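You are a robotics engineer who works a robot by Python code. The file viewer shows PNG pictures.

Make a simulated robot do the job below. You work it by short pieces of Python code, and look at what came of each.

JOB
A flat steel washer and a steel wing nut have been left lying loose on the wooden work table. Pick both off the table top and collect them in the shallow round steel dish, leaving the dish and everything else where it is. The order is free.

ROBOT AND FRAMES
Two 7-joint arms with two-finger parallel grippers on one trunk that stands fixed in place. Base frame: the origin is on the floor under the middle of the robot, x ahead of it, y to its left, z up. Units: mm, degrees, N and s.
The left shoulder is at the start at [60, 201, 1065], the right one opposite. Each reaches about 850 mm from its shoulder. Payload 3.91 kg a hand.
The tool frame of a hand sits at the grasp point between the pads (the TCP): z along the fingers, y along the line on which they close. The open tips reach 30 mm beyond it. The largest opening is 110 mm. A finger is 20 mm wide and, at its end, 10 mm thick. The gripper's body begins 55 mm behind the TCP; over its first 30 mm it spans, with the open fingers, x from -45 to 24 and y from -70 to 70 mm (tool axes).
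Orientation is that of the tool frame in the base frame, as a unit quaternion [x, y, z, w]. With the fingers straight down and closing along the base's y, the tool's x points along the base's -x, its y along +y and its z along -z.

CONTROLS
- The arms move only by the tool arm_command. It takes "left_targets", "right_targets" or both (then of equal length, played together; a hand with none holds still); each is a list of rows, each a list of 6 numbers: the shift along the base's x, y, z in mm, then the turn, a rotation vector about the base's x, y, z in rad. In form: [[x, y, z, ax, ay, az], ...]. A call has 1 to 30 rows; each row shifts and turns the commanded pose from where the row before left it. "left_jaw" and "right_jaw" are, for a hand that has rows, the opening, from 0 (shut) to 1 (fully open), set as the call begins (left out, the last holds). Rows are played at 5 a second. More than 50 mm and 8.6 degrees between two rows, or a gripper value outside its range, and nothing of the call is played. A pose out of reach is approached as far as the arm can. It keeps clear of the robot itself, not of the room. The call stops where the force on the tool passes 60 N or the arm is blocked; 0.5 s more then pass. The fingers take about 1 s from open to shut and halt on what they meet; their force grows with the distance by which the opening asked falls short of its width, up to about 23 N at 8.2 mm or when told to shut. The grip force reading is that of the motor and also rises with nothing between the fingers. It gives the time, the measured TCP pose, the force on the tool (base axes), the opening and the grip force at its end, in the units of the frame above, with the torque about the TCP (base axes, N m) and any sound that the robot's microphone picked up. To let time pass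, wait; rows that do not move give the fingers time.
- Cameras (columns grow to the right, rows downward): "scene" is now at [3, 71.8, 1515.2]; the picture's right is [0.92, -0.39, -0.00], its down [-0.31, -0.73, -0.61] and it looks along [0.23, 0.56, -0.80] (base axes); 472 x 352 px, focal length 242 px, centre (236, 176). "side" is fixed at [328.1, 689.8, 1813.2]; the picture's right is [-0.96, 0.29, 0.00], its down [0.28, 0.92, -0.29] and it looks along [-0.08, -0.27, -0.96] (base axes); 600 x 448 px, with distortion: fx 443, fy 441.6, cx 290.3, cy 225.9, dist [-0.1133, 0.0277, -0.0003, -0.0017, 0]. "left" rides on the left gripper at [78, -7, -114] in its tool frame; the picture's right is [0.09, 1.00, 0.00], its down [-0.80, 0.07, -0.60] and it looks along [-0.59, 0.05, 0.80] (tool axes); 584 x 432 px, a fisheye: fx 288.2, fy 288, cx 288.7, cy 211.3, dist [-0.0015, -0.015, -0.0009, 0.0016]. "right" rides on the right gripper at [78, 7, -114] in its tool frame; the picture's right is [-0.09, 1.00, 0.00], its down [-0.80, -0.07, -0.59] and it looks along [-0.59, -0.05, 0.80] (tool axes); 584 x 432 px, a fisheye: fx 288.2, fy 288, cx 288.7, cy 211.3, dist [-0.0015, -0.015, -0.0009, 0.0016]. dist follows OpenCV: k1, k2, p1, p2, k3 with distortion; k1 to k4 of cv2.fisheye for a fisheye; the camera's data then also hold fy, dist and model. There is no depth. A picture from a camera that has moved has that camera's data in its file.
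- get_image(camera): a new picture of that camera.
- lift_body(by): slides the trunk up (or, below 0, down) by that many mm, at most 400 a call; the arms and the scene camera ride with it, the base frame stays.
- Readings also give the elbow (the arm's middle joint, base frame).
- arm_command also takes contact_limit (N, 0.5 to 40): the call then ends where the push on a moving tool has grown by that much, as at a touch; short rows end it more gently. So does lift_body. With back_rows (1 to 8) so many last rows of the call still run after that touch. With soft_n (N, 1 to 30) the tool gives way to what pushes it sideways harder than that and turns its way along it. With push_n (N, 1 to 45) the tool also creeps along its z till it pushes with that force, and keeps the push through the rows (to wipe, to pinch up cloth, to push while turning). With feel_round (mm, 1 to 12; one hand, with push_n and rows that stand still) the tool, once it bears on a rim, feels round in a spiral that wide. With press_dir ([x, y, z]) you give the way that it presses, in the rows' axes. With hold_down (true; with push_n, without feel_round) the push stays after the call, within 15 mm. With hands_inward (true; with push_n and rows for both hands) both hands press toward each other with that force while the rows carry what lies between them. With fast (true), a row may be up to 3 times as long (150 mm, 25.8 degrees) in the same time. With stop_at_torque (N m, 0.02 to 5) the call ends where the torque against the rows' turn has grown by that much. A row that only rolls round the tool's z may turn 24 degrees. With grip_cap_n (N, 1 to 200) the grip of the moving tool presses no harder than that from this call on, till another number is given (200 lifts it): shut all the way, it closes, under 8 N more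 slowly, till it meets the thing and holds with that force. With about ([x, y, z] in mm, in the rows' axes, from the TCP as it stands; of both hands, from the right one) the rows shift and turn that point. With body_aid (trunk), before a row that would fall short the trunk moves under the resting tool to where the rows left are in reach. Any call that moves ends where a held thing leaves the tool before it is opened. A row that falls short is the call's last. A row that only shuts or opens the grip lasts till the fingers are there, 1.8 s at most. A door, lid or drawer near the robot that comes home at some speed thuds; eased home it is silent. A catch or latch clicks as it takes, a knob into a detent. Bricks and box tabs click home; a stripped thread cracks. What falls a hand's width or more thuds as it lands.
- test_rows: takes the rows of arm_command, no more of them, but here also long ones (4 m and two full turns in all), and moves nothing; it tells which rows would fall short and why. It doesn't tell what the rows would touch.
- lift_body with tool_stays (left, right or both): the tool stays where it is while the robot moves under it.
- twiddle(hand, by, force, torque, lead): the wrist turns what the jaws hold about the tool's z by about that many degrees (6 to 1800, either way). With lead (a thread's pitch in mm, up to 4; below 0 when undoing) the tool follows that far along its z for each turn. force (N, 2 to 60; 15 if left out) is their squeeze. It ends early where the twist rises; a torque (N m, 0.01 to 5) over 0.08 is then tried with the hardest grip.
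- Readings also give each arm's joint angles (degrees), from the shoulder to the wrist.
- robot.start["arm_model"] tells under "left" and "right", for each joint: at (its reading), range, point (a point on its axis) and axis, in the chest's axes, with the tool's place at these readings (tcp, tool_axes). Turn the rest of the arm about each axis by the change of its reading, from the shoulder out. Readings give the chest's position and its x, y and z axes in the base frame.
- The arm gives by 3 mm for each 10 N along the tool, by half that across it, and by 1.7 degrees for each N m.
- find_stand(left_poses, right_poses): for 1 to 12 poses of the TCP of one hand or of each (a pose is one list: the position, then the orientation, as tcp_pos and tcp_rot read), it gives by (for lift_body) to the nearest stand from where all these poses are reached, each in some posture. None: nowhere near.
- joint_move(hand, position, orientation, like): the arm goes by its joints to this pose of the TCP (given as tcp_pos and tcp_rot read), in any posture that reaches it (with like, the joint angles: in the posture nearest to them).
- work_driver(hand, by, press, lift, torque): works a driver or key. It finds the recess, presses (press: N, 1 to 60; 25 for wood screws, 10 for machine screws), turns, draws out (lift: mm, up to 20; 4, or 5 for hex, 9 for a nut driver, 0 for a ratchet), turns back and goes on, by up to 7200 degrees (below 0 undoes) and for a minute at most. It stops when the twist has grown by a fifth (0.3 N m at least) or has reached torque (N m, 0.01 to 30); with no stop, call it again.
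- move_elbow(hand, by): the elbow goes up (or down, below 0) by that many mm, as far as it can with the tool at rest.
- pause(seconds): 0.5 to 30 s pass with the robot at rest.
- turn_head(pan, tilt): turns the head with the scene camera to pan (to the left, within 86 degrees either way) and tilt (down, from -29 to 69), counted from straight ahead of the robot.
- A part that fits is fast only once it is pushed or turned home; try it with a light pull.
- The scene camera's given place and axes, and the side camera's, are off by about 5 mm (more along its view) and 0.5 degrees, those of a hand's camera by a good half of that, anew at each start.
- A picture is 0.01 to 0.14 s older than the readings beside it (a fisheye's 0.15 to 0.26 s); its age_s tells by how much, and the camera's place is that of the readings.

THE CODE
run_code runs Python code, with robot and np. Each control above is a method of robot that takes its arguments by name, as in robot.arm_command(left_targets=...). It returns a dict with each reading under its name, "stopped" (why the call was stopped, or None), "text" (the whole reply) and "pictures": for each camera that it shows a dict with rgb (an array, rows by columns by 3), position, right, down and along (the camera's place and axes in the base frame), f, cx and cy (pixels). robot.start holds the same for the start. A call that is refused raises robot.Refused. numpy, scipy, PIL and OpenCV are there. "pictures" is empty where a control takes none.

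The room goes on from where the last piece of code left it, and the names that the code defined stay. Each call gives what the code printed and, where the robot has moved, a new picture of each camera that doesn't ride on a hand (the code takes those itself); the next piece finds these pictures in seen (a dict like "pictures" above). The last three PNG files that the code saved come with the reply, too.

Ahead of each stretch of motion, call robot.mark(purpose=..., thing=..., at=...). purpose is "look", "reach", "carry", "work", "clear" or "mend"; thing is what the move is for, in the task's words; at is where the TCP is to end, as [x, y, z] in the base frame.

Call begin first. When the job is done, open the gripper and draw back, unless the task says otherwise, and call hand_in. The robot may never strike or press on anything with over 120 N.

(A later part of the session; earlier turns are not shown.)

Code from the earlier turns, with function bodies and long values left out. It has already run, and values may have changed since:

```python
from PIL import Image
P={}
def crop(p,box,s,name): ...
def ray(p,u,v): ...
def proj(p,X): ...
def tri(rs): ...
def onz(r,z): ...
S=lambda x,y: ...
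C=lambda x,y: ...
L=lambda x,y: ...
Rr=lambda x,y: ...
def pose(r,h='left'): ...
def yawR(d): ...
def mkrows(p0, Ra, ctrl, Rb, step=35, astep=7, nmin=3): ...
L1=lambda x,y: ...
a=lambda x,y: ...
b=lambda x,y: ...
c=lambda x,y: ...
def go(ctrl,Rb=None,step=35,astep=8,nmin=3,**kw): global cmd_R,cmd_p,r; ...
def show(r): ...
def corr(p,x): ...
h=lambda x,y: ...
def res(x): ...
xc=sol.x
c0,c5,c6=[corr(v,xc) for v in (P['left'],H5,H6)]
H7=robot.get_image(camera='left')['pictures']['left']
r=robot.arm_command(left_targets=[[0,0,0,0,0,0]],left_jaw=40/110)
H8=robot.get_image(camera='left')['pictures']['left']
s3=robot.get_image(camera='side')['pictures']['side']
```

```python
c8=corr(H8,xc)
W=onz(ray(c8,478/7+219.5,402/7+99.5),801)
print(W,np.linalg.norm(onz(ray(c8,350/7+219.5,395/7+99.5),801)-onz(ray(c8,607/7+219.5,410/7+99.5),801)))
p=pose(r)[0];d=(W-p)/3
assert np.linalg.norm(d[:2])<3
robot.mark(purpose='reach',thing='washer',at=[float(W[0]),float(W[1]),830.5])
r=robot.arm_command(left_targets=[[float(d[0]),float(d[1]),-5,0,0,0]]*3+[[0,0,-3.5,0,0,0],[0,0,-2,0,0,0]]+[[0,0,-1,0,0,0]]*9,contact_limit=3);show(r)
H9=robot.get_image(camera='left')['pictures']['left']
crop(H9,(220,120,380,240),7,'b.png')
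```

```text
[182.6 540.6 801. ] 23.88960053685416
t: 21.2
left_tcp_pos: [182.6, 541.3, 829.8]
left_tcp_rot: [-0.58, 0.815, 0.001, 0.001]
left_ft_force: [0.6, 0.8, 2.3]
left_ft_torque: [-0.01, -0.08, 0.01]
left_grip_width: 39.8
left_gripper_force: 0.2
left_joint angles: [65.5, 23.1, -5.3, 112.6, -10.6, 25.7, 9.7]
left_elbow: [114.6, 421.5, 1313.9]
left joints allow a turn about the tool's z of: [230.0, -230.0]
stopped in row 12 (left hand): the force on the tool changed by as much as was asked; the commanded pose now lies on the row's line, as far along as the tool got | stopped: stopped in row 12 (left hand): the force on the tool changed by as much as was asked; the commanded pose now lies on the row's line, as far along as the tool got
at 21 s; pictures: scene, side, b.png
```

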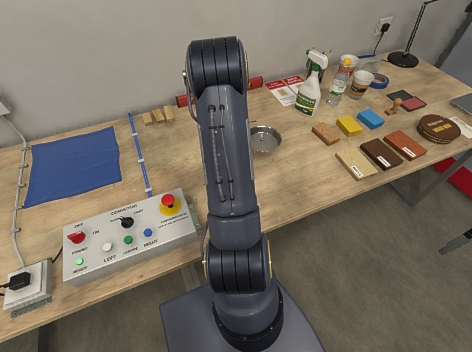

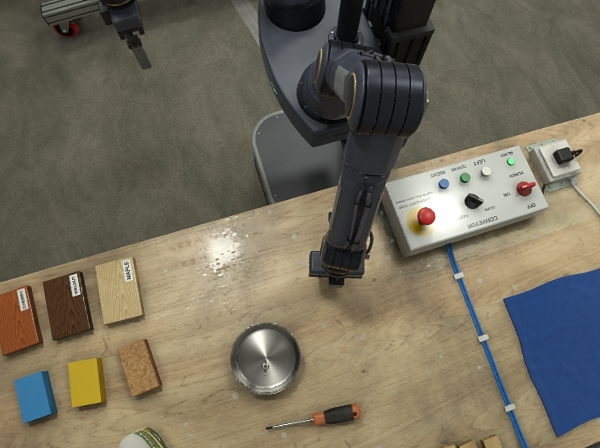

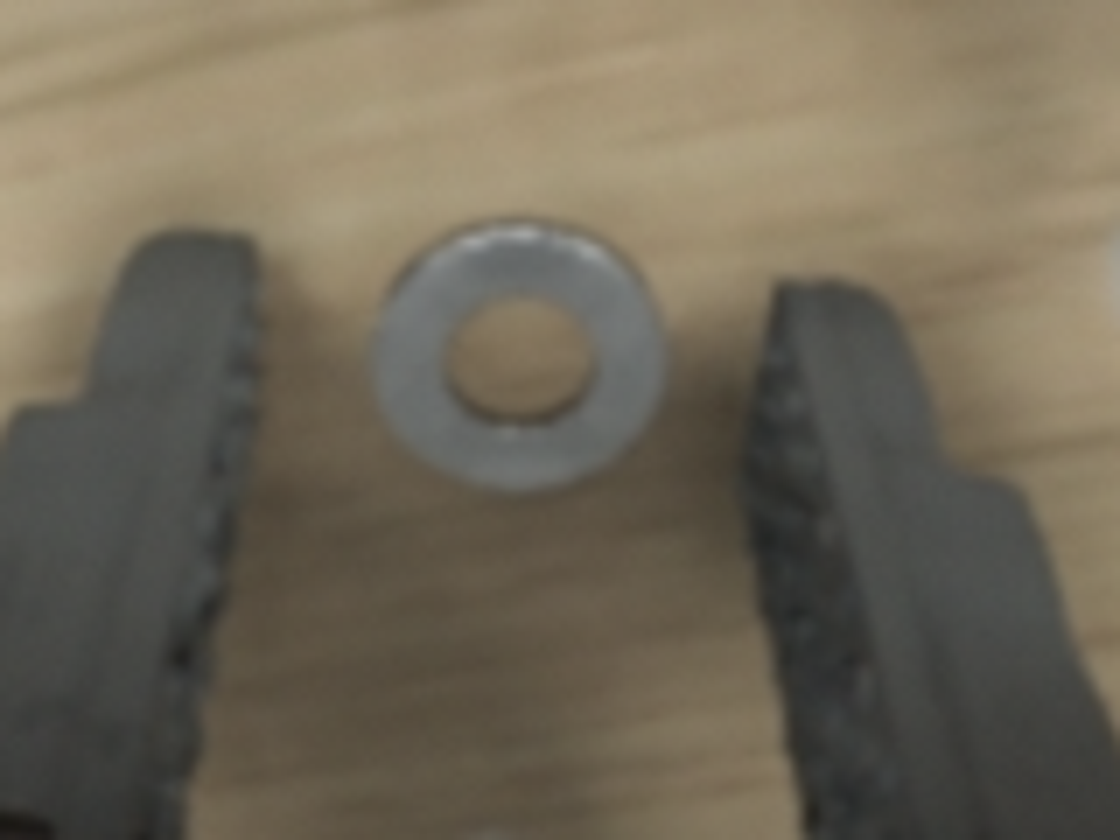

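```python
r=robot.arm_command(left_targets=[[0,0,0,0,0,0]],left_jaw=0,grip_cap_n=14);show(r)
H10=robot.get_image(camera='left')['pictures']['left']
crop(H10,(220,120,380,240),7,'b.png')
```

```text
t: 22.3
left_tcp_pos: [183.1, 540.8, 829.8]
left_tcp_rot: [-0.579, 0.815, 0.001, -0.001]
left_ft_force: [0.4, -1.1, 1.2]
left_mean force: [0.33, -0.24, 1.66]
left_ft_torque: [-0.04, -0.06, -0.04]
left_grip_width: 22.5
left_gripper_force: 13.6
left_joint angles: [65.3, 23.2, -5.4, 112.4, -10.6, 26.0, 9.8]
left_elbow: [117.2, 423.4, 1319.3]
left joints allow a turn about the tool's z of: [230.0, -230.0] | stopped: None
at 22 s; pictures: scene, side, b.png
```

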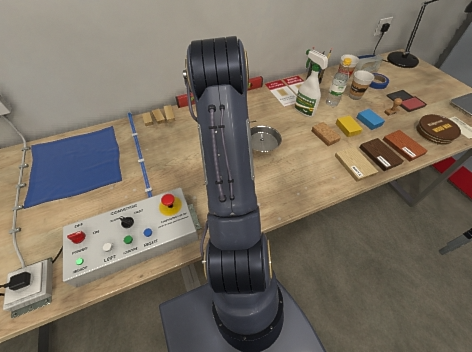

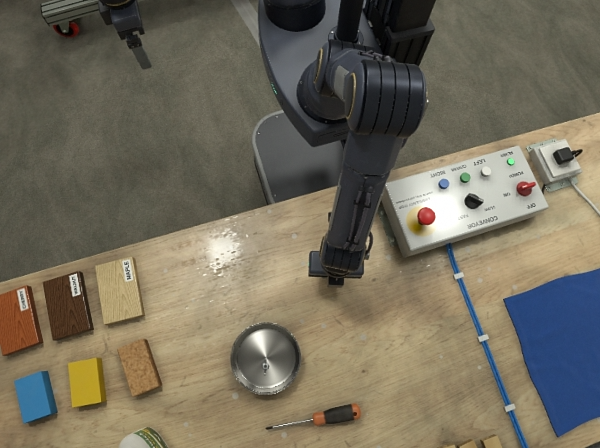

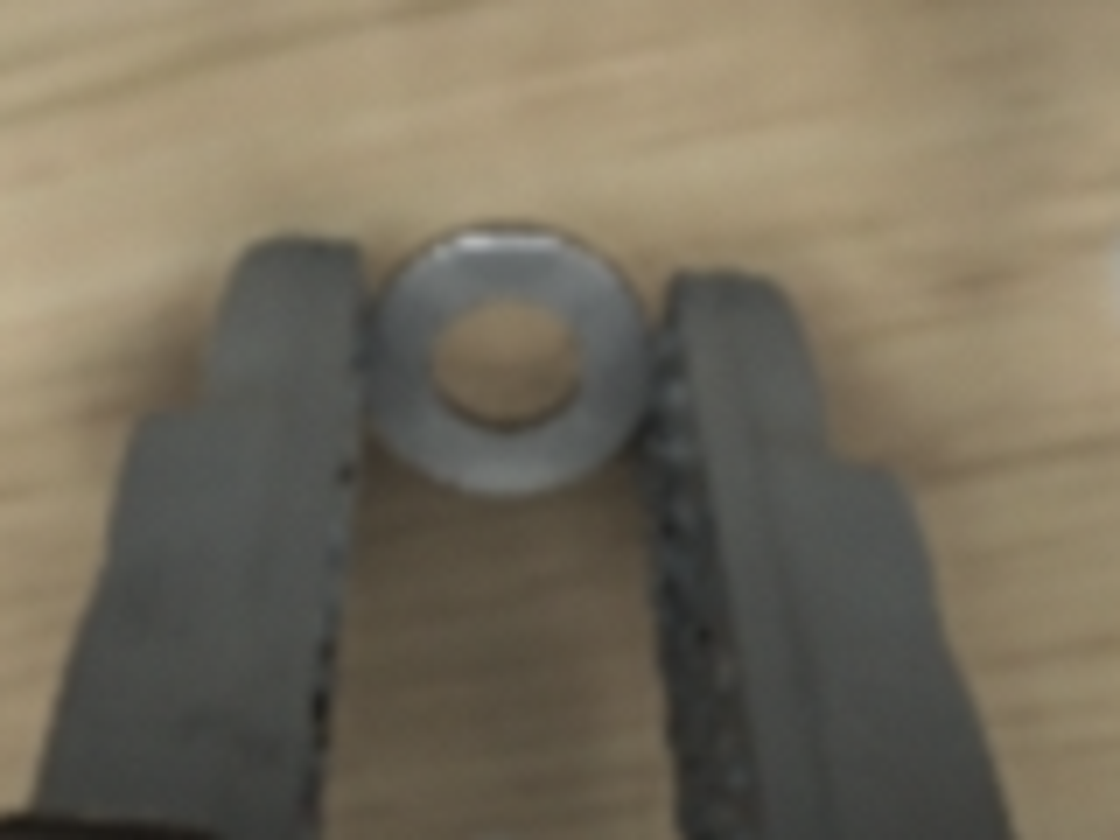

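```python
cmd_p=pose(r)[0]
robot.mark(purpose='carry',thing='washer',at=[370,650,844])
go([[183,541,900],[370,650,960],[370,650,852]],step=36)
H11=robot.get_image(camera='left')['pictures']['left']
crop(H11,(0,0,584,432),2,'a.png')
```

```text
t: 25.1
left_tcp_pos: [370.9, 649.5, 852.1]
left_tcp_rot: [-0.579, 0.815, 0.001, -0.001]
left_ft_force: [-0.8, 0.9, -0.4]
left_ft_torque: [-0.02, 0.03, 0.0]
left_grip_width: 22.5
left_gripper_force: 13.1
left_joint angles: [51.5, 42.8, -4.6, 66.4, -10.3, 54.9, 21.2]
left_elbow: [202.1, 454.5, 1237.4]
left joints allow a turn about the tool's z of: [210.0, -180.0] | stopped: None
at 25 s; pictures: scene, side, a.png
```

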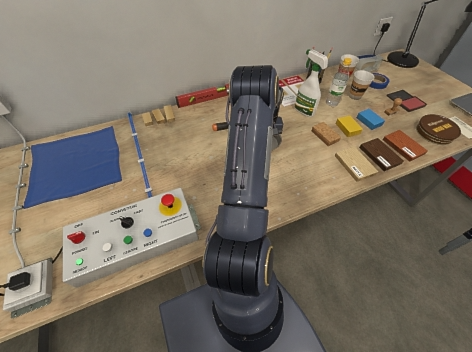

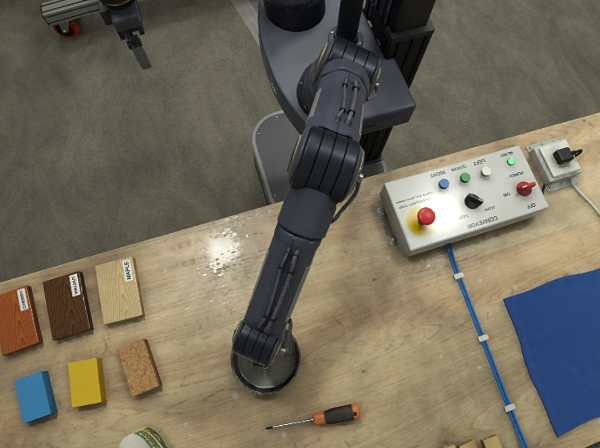

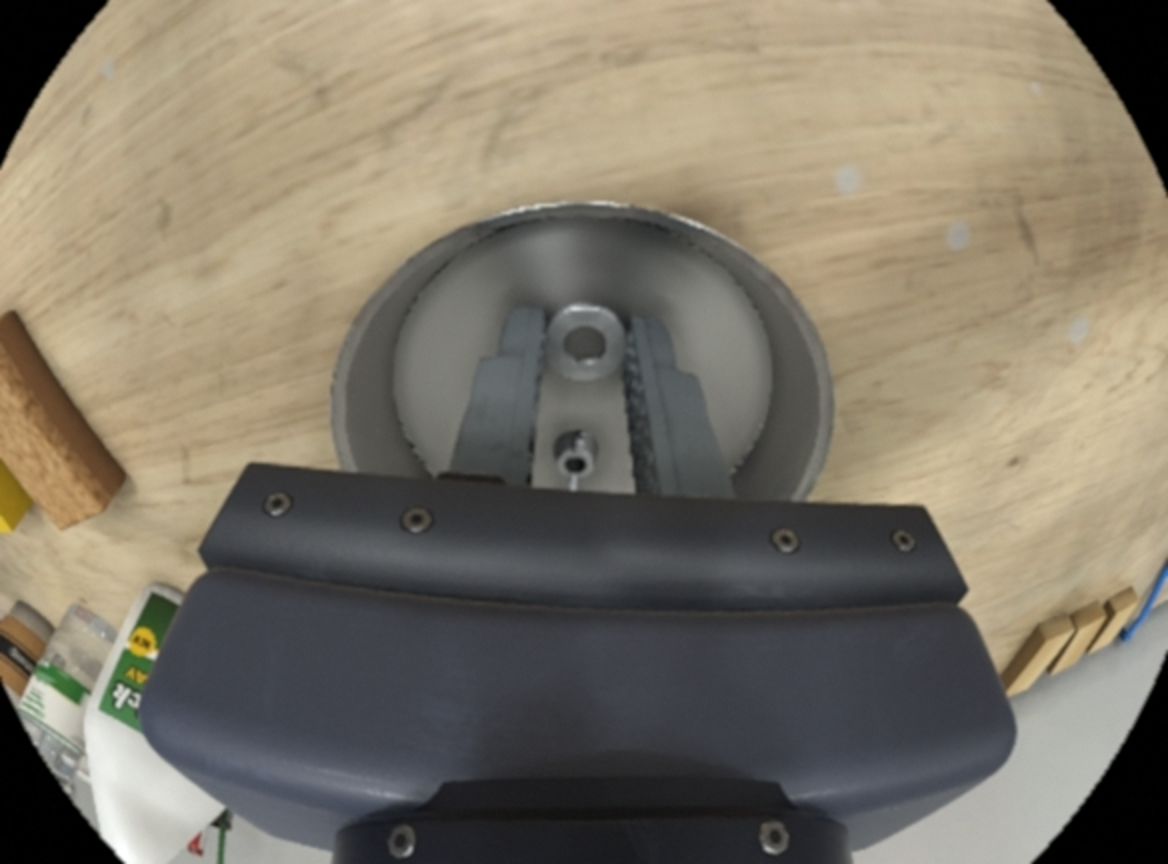

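```python
robot.mark(purpose='carry',thing='washer',at=[371,650,844])
r=robot.arm_command(left_targets=[[0,0,-2.5,0,0,0]]*2+[[0,0,-1.2,0,0,0]]*6,contact_limit=2.5);show(r)
assert pose(r)[0][2]<847
robot.mark(purpose='clear',thing='washer',at=[320,540,1010])
r=robot.arm_command(left_targets=[[0,0,0.6,0,0,0],[0,0,0,0,0,0],[0,0,0,0,0,0]],left_jaw=40/110);show(r)
assert r['left_grip_width']>33
cmd_p=pose(r)[0]
go([[371,650,980],[320,540,1010]],step=42)
H12=robot.get_image(camera='left')['pictures']['left']
crop(H12,(0,0,584,432),2,'a.png')
s4=robot.get_image(camera='side')['pictures']['side']
im=Image.new('RGB',(1400,700))
for i,s in enumerate([P['side'],s4]): im.paste(Image.fromarray(s['rgb']).crop((216,308,316,408)).resize((700,700),Image.BICUBIC),(700*i,0))
im.save('b.png')
```

```text
t: 27.1
left_tcp_pos: [369.9, 650.8, 843.7]
left_tcp_rot: [-0.579, 0.815, 0.001, -0.001]
left_ft_force: [0.3, 0.4, 0.3]
left_ft_torque: [0.0, 0.0, 0.02]
left_grip_width: 22.5
left_gripper_force: 13.4
left_joint angles: [51.7, 43.6, -4.7, 66.3, -10.2, 54.2, 21.1]
left_elbow: [204.4, 455.1, 1235.8]
left joints allow a turn about the tool's z of: [210.0, -180.0]
stopped in row 8 (left hand): the force on the tool changed by as much as was asked; the commanded pose now lies on the row's line, as far along as the tool got | stopped: stopped in row 8 (left hand): the force on the tool changed by as much as was asked; the commanded pose now lies on the row's line, as far along as the tool got
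t: 28.3
left_tcp_pos: [369.9, 650.5, 843.9]
left_tcp_rot: [-0.579, 0.815, 0.001, -0.001]
left_ft_force: [-0.6, 0.8, -0.2]
left_mean force: [0.06, -0.06, -0.46]
left_ft_torque: [-0.01, -0.02, -0.03]
left_grip_width: 39.9
left_gripper_force: 0.0
left_joint angles: [51.6, 43.6, -4.7, 66.3, -10.2, 54.2, 21.2]
left_elbow: [205.3, 456.8, 1229.6]
left joints allow a turn about the tool's z of: [210.0, -180.0] | stopped: None
t: 30.4
left_tcp_pos: [317.8, 538.5, 1008.4]
left_tcp_rot: [-0.579, 0.815, 0.002, -0.001]
left_ft_force: [0.2, 0.2, -0.5]
left_ft_torque: [0.0, -0.03, 0.0]
left_grip_width: 39.9
left_gripper_force: 0.1
left_joint angles: [40.8, 11.5, -6.0, 92.6, -14.2, 61.9, 29.5]
left_elbow: [110.4, 355.4, 1361.1]
left joints allow a turn about the tool's z of: [210.0, -150.0] | stopped: None
at 30 s; pictures: scene, side, a.png, b.png
```

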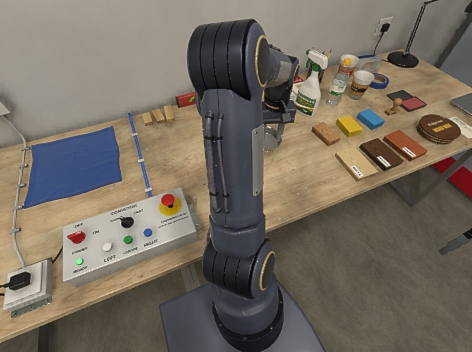

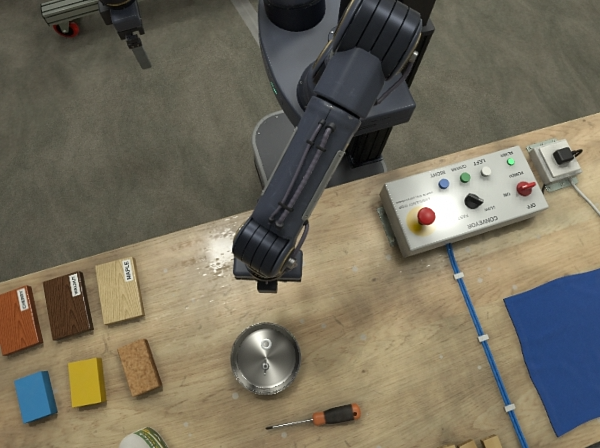

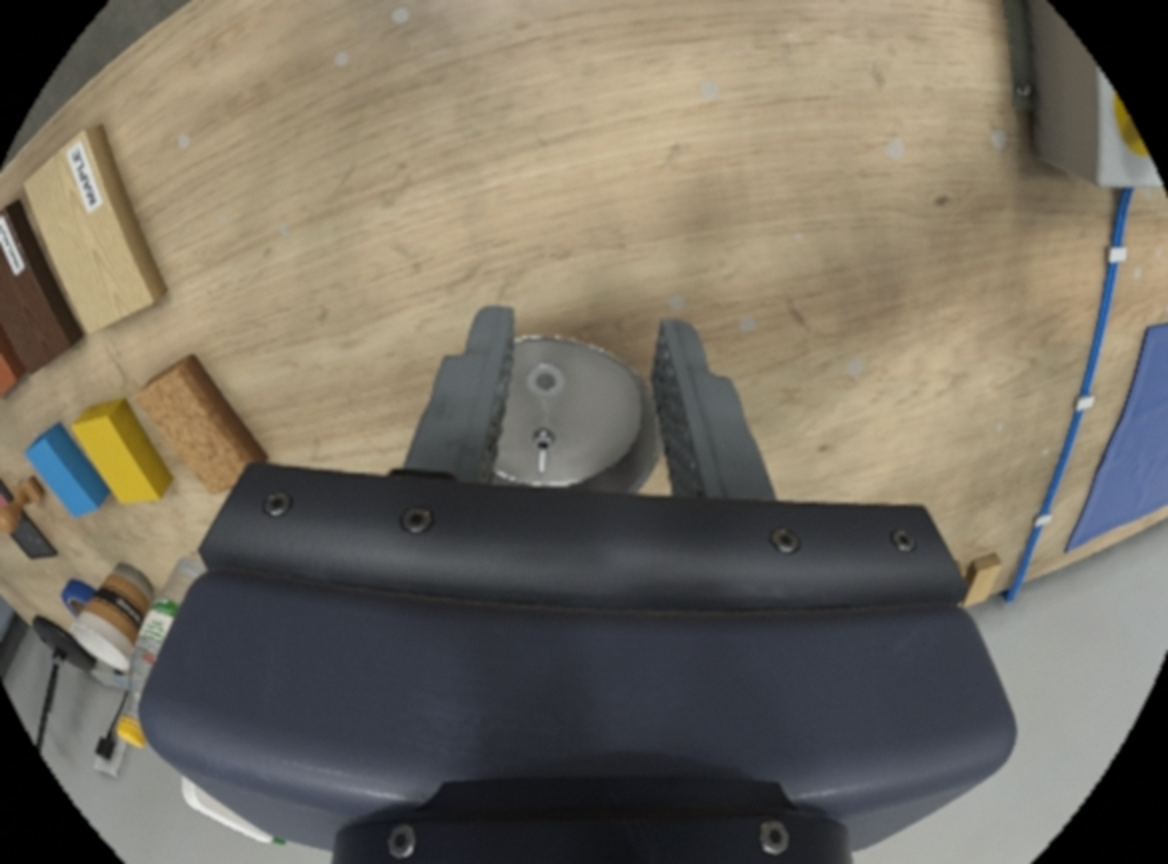

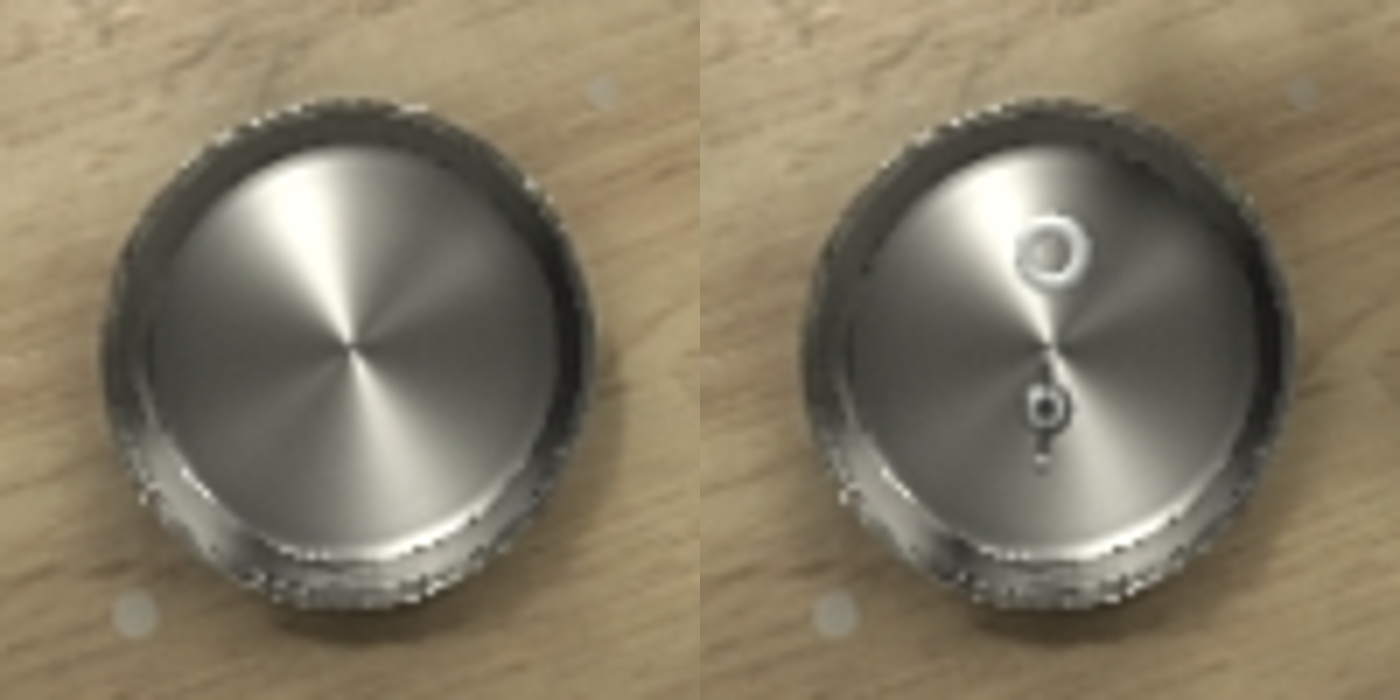

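Request:
hand_in()

```text
Handed in.
```

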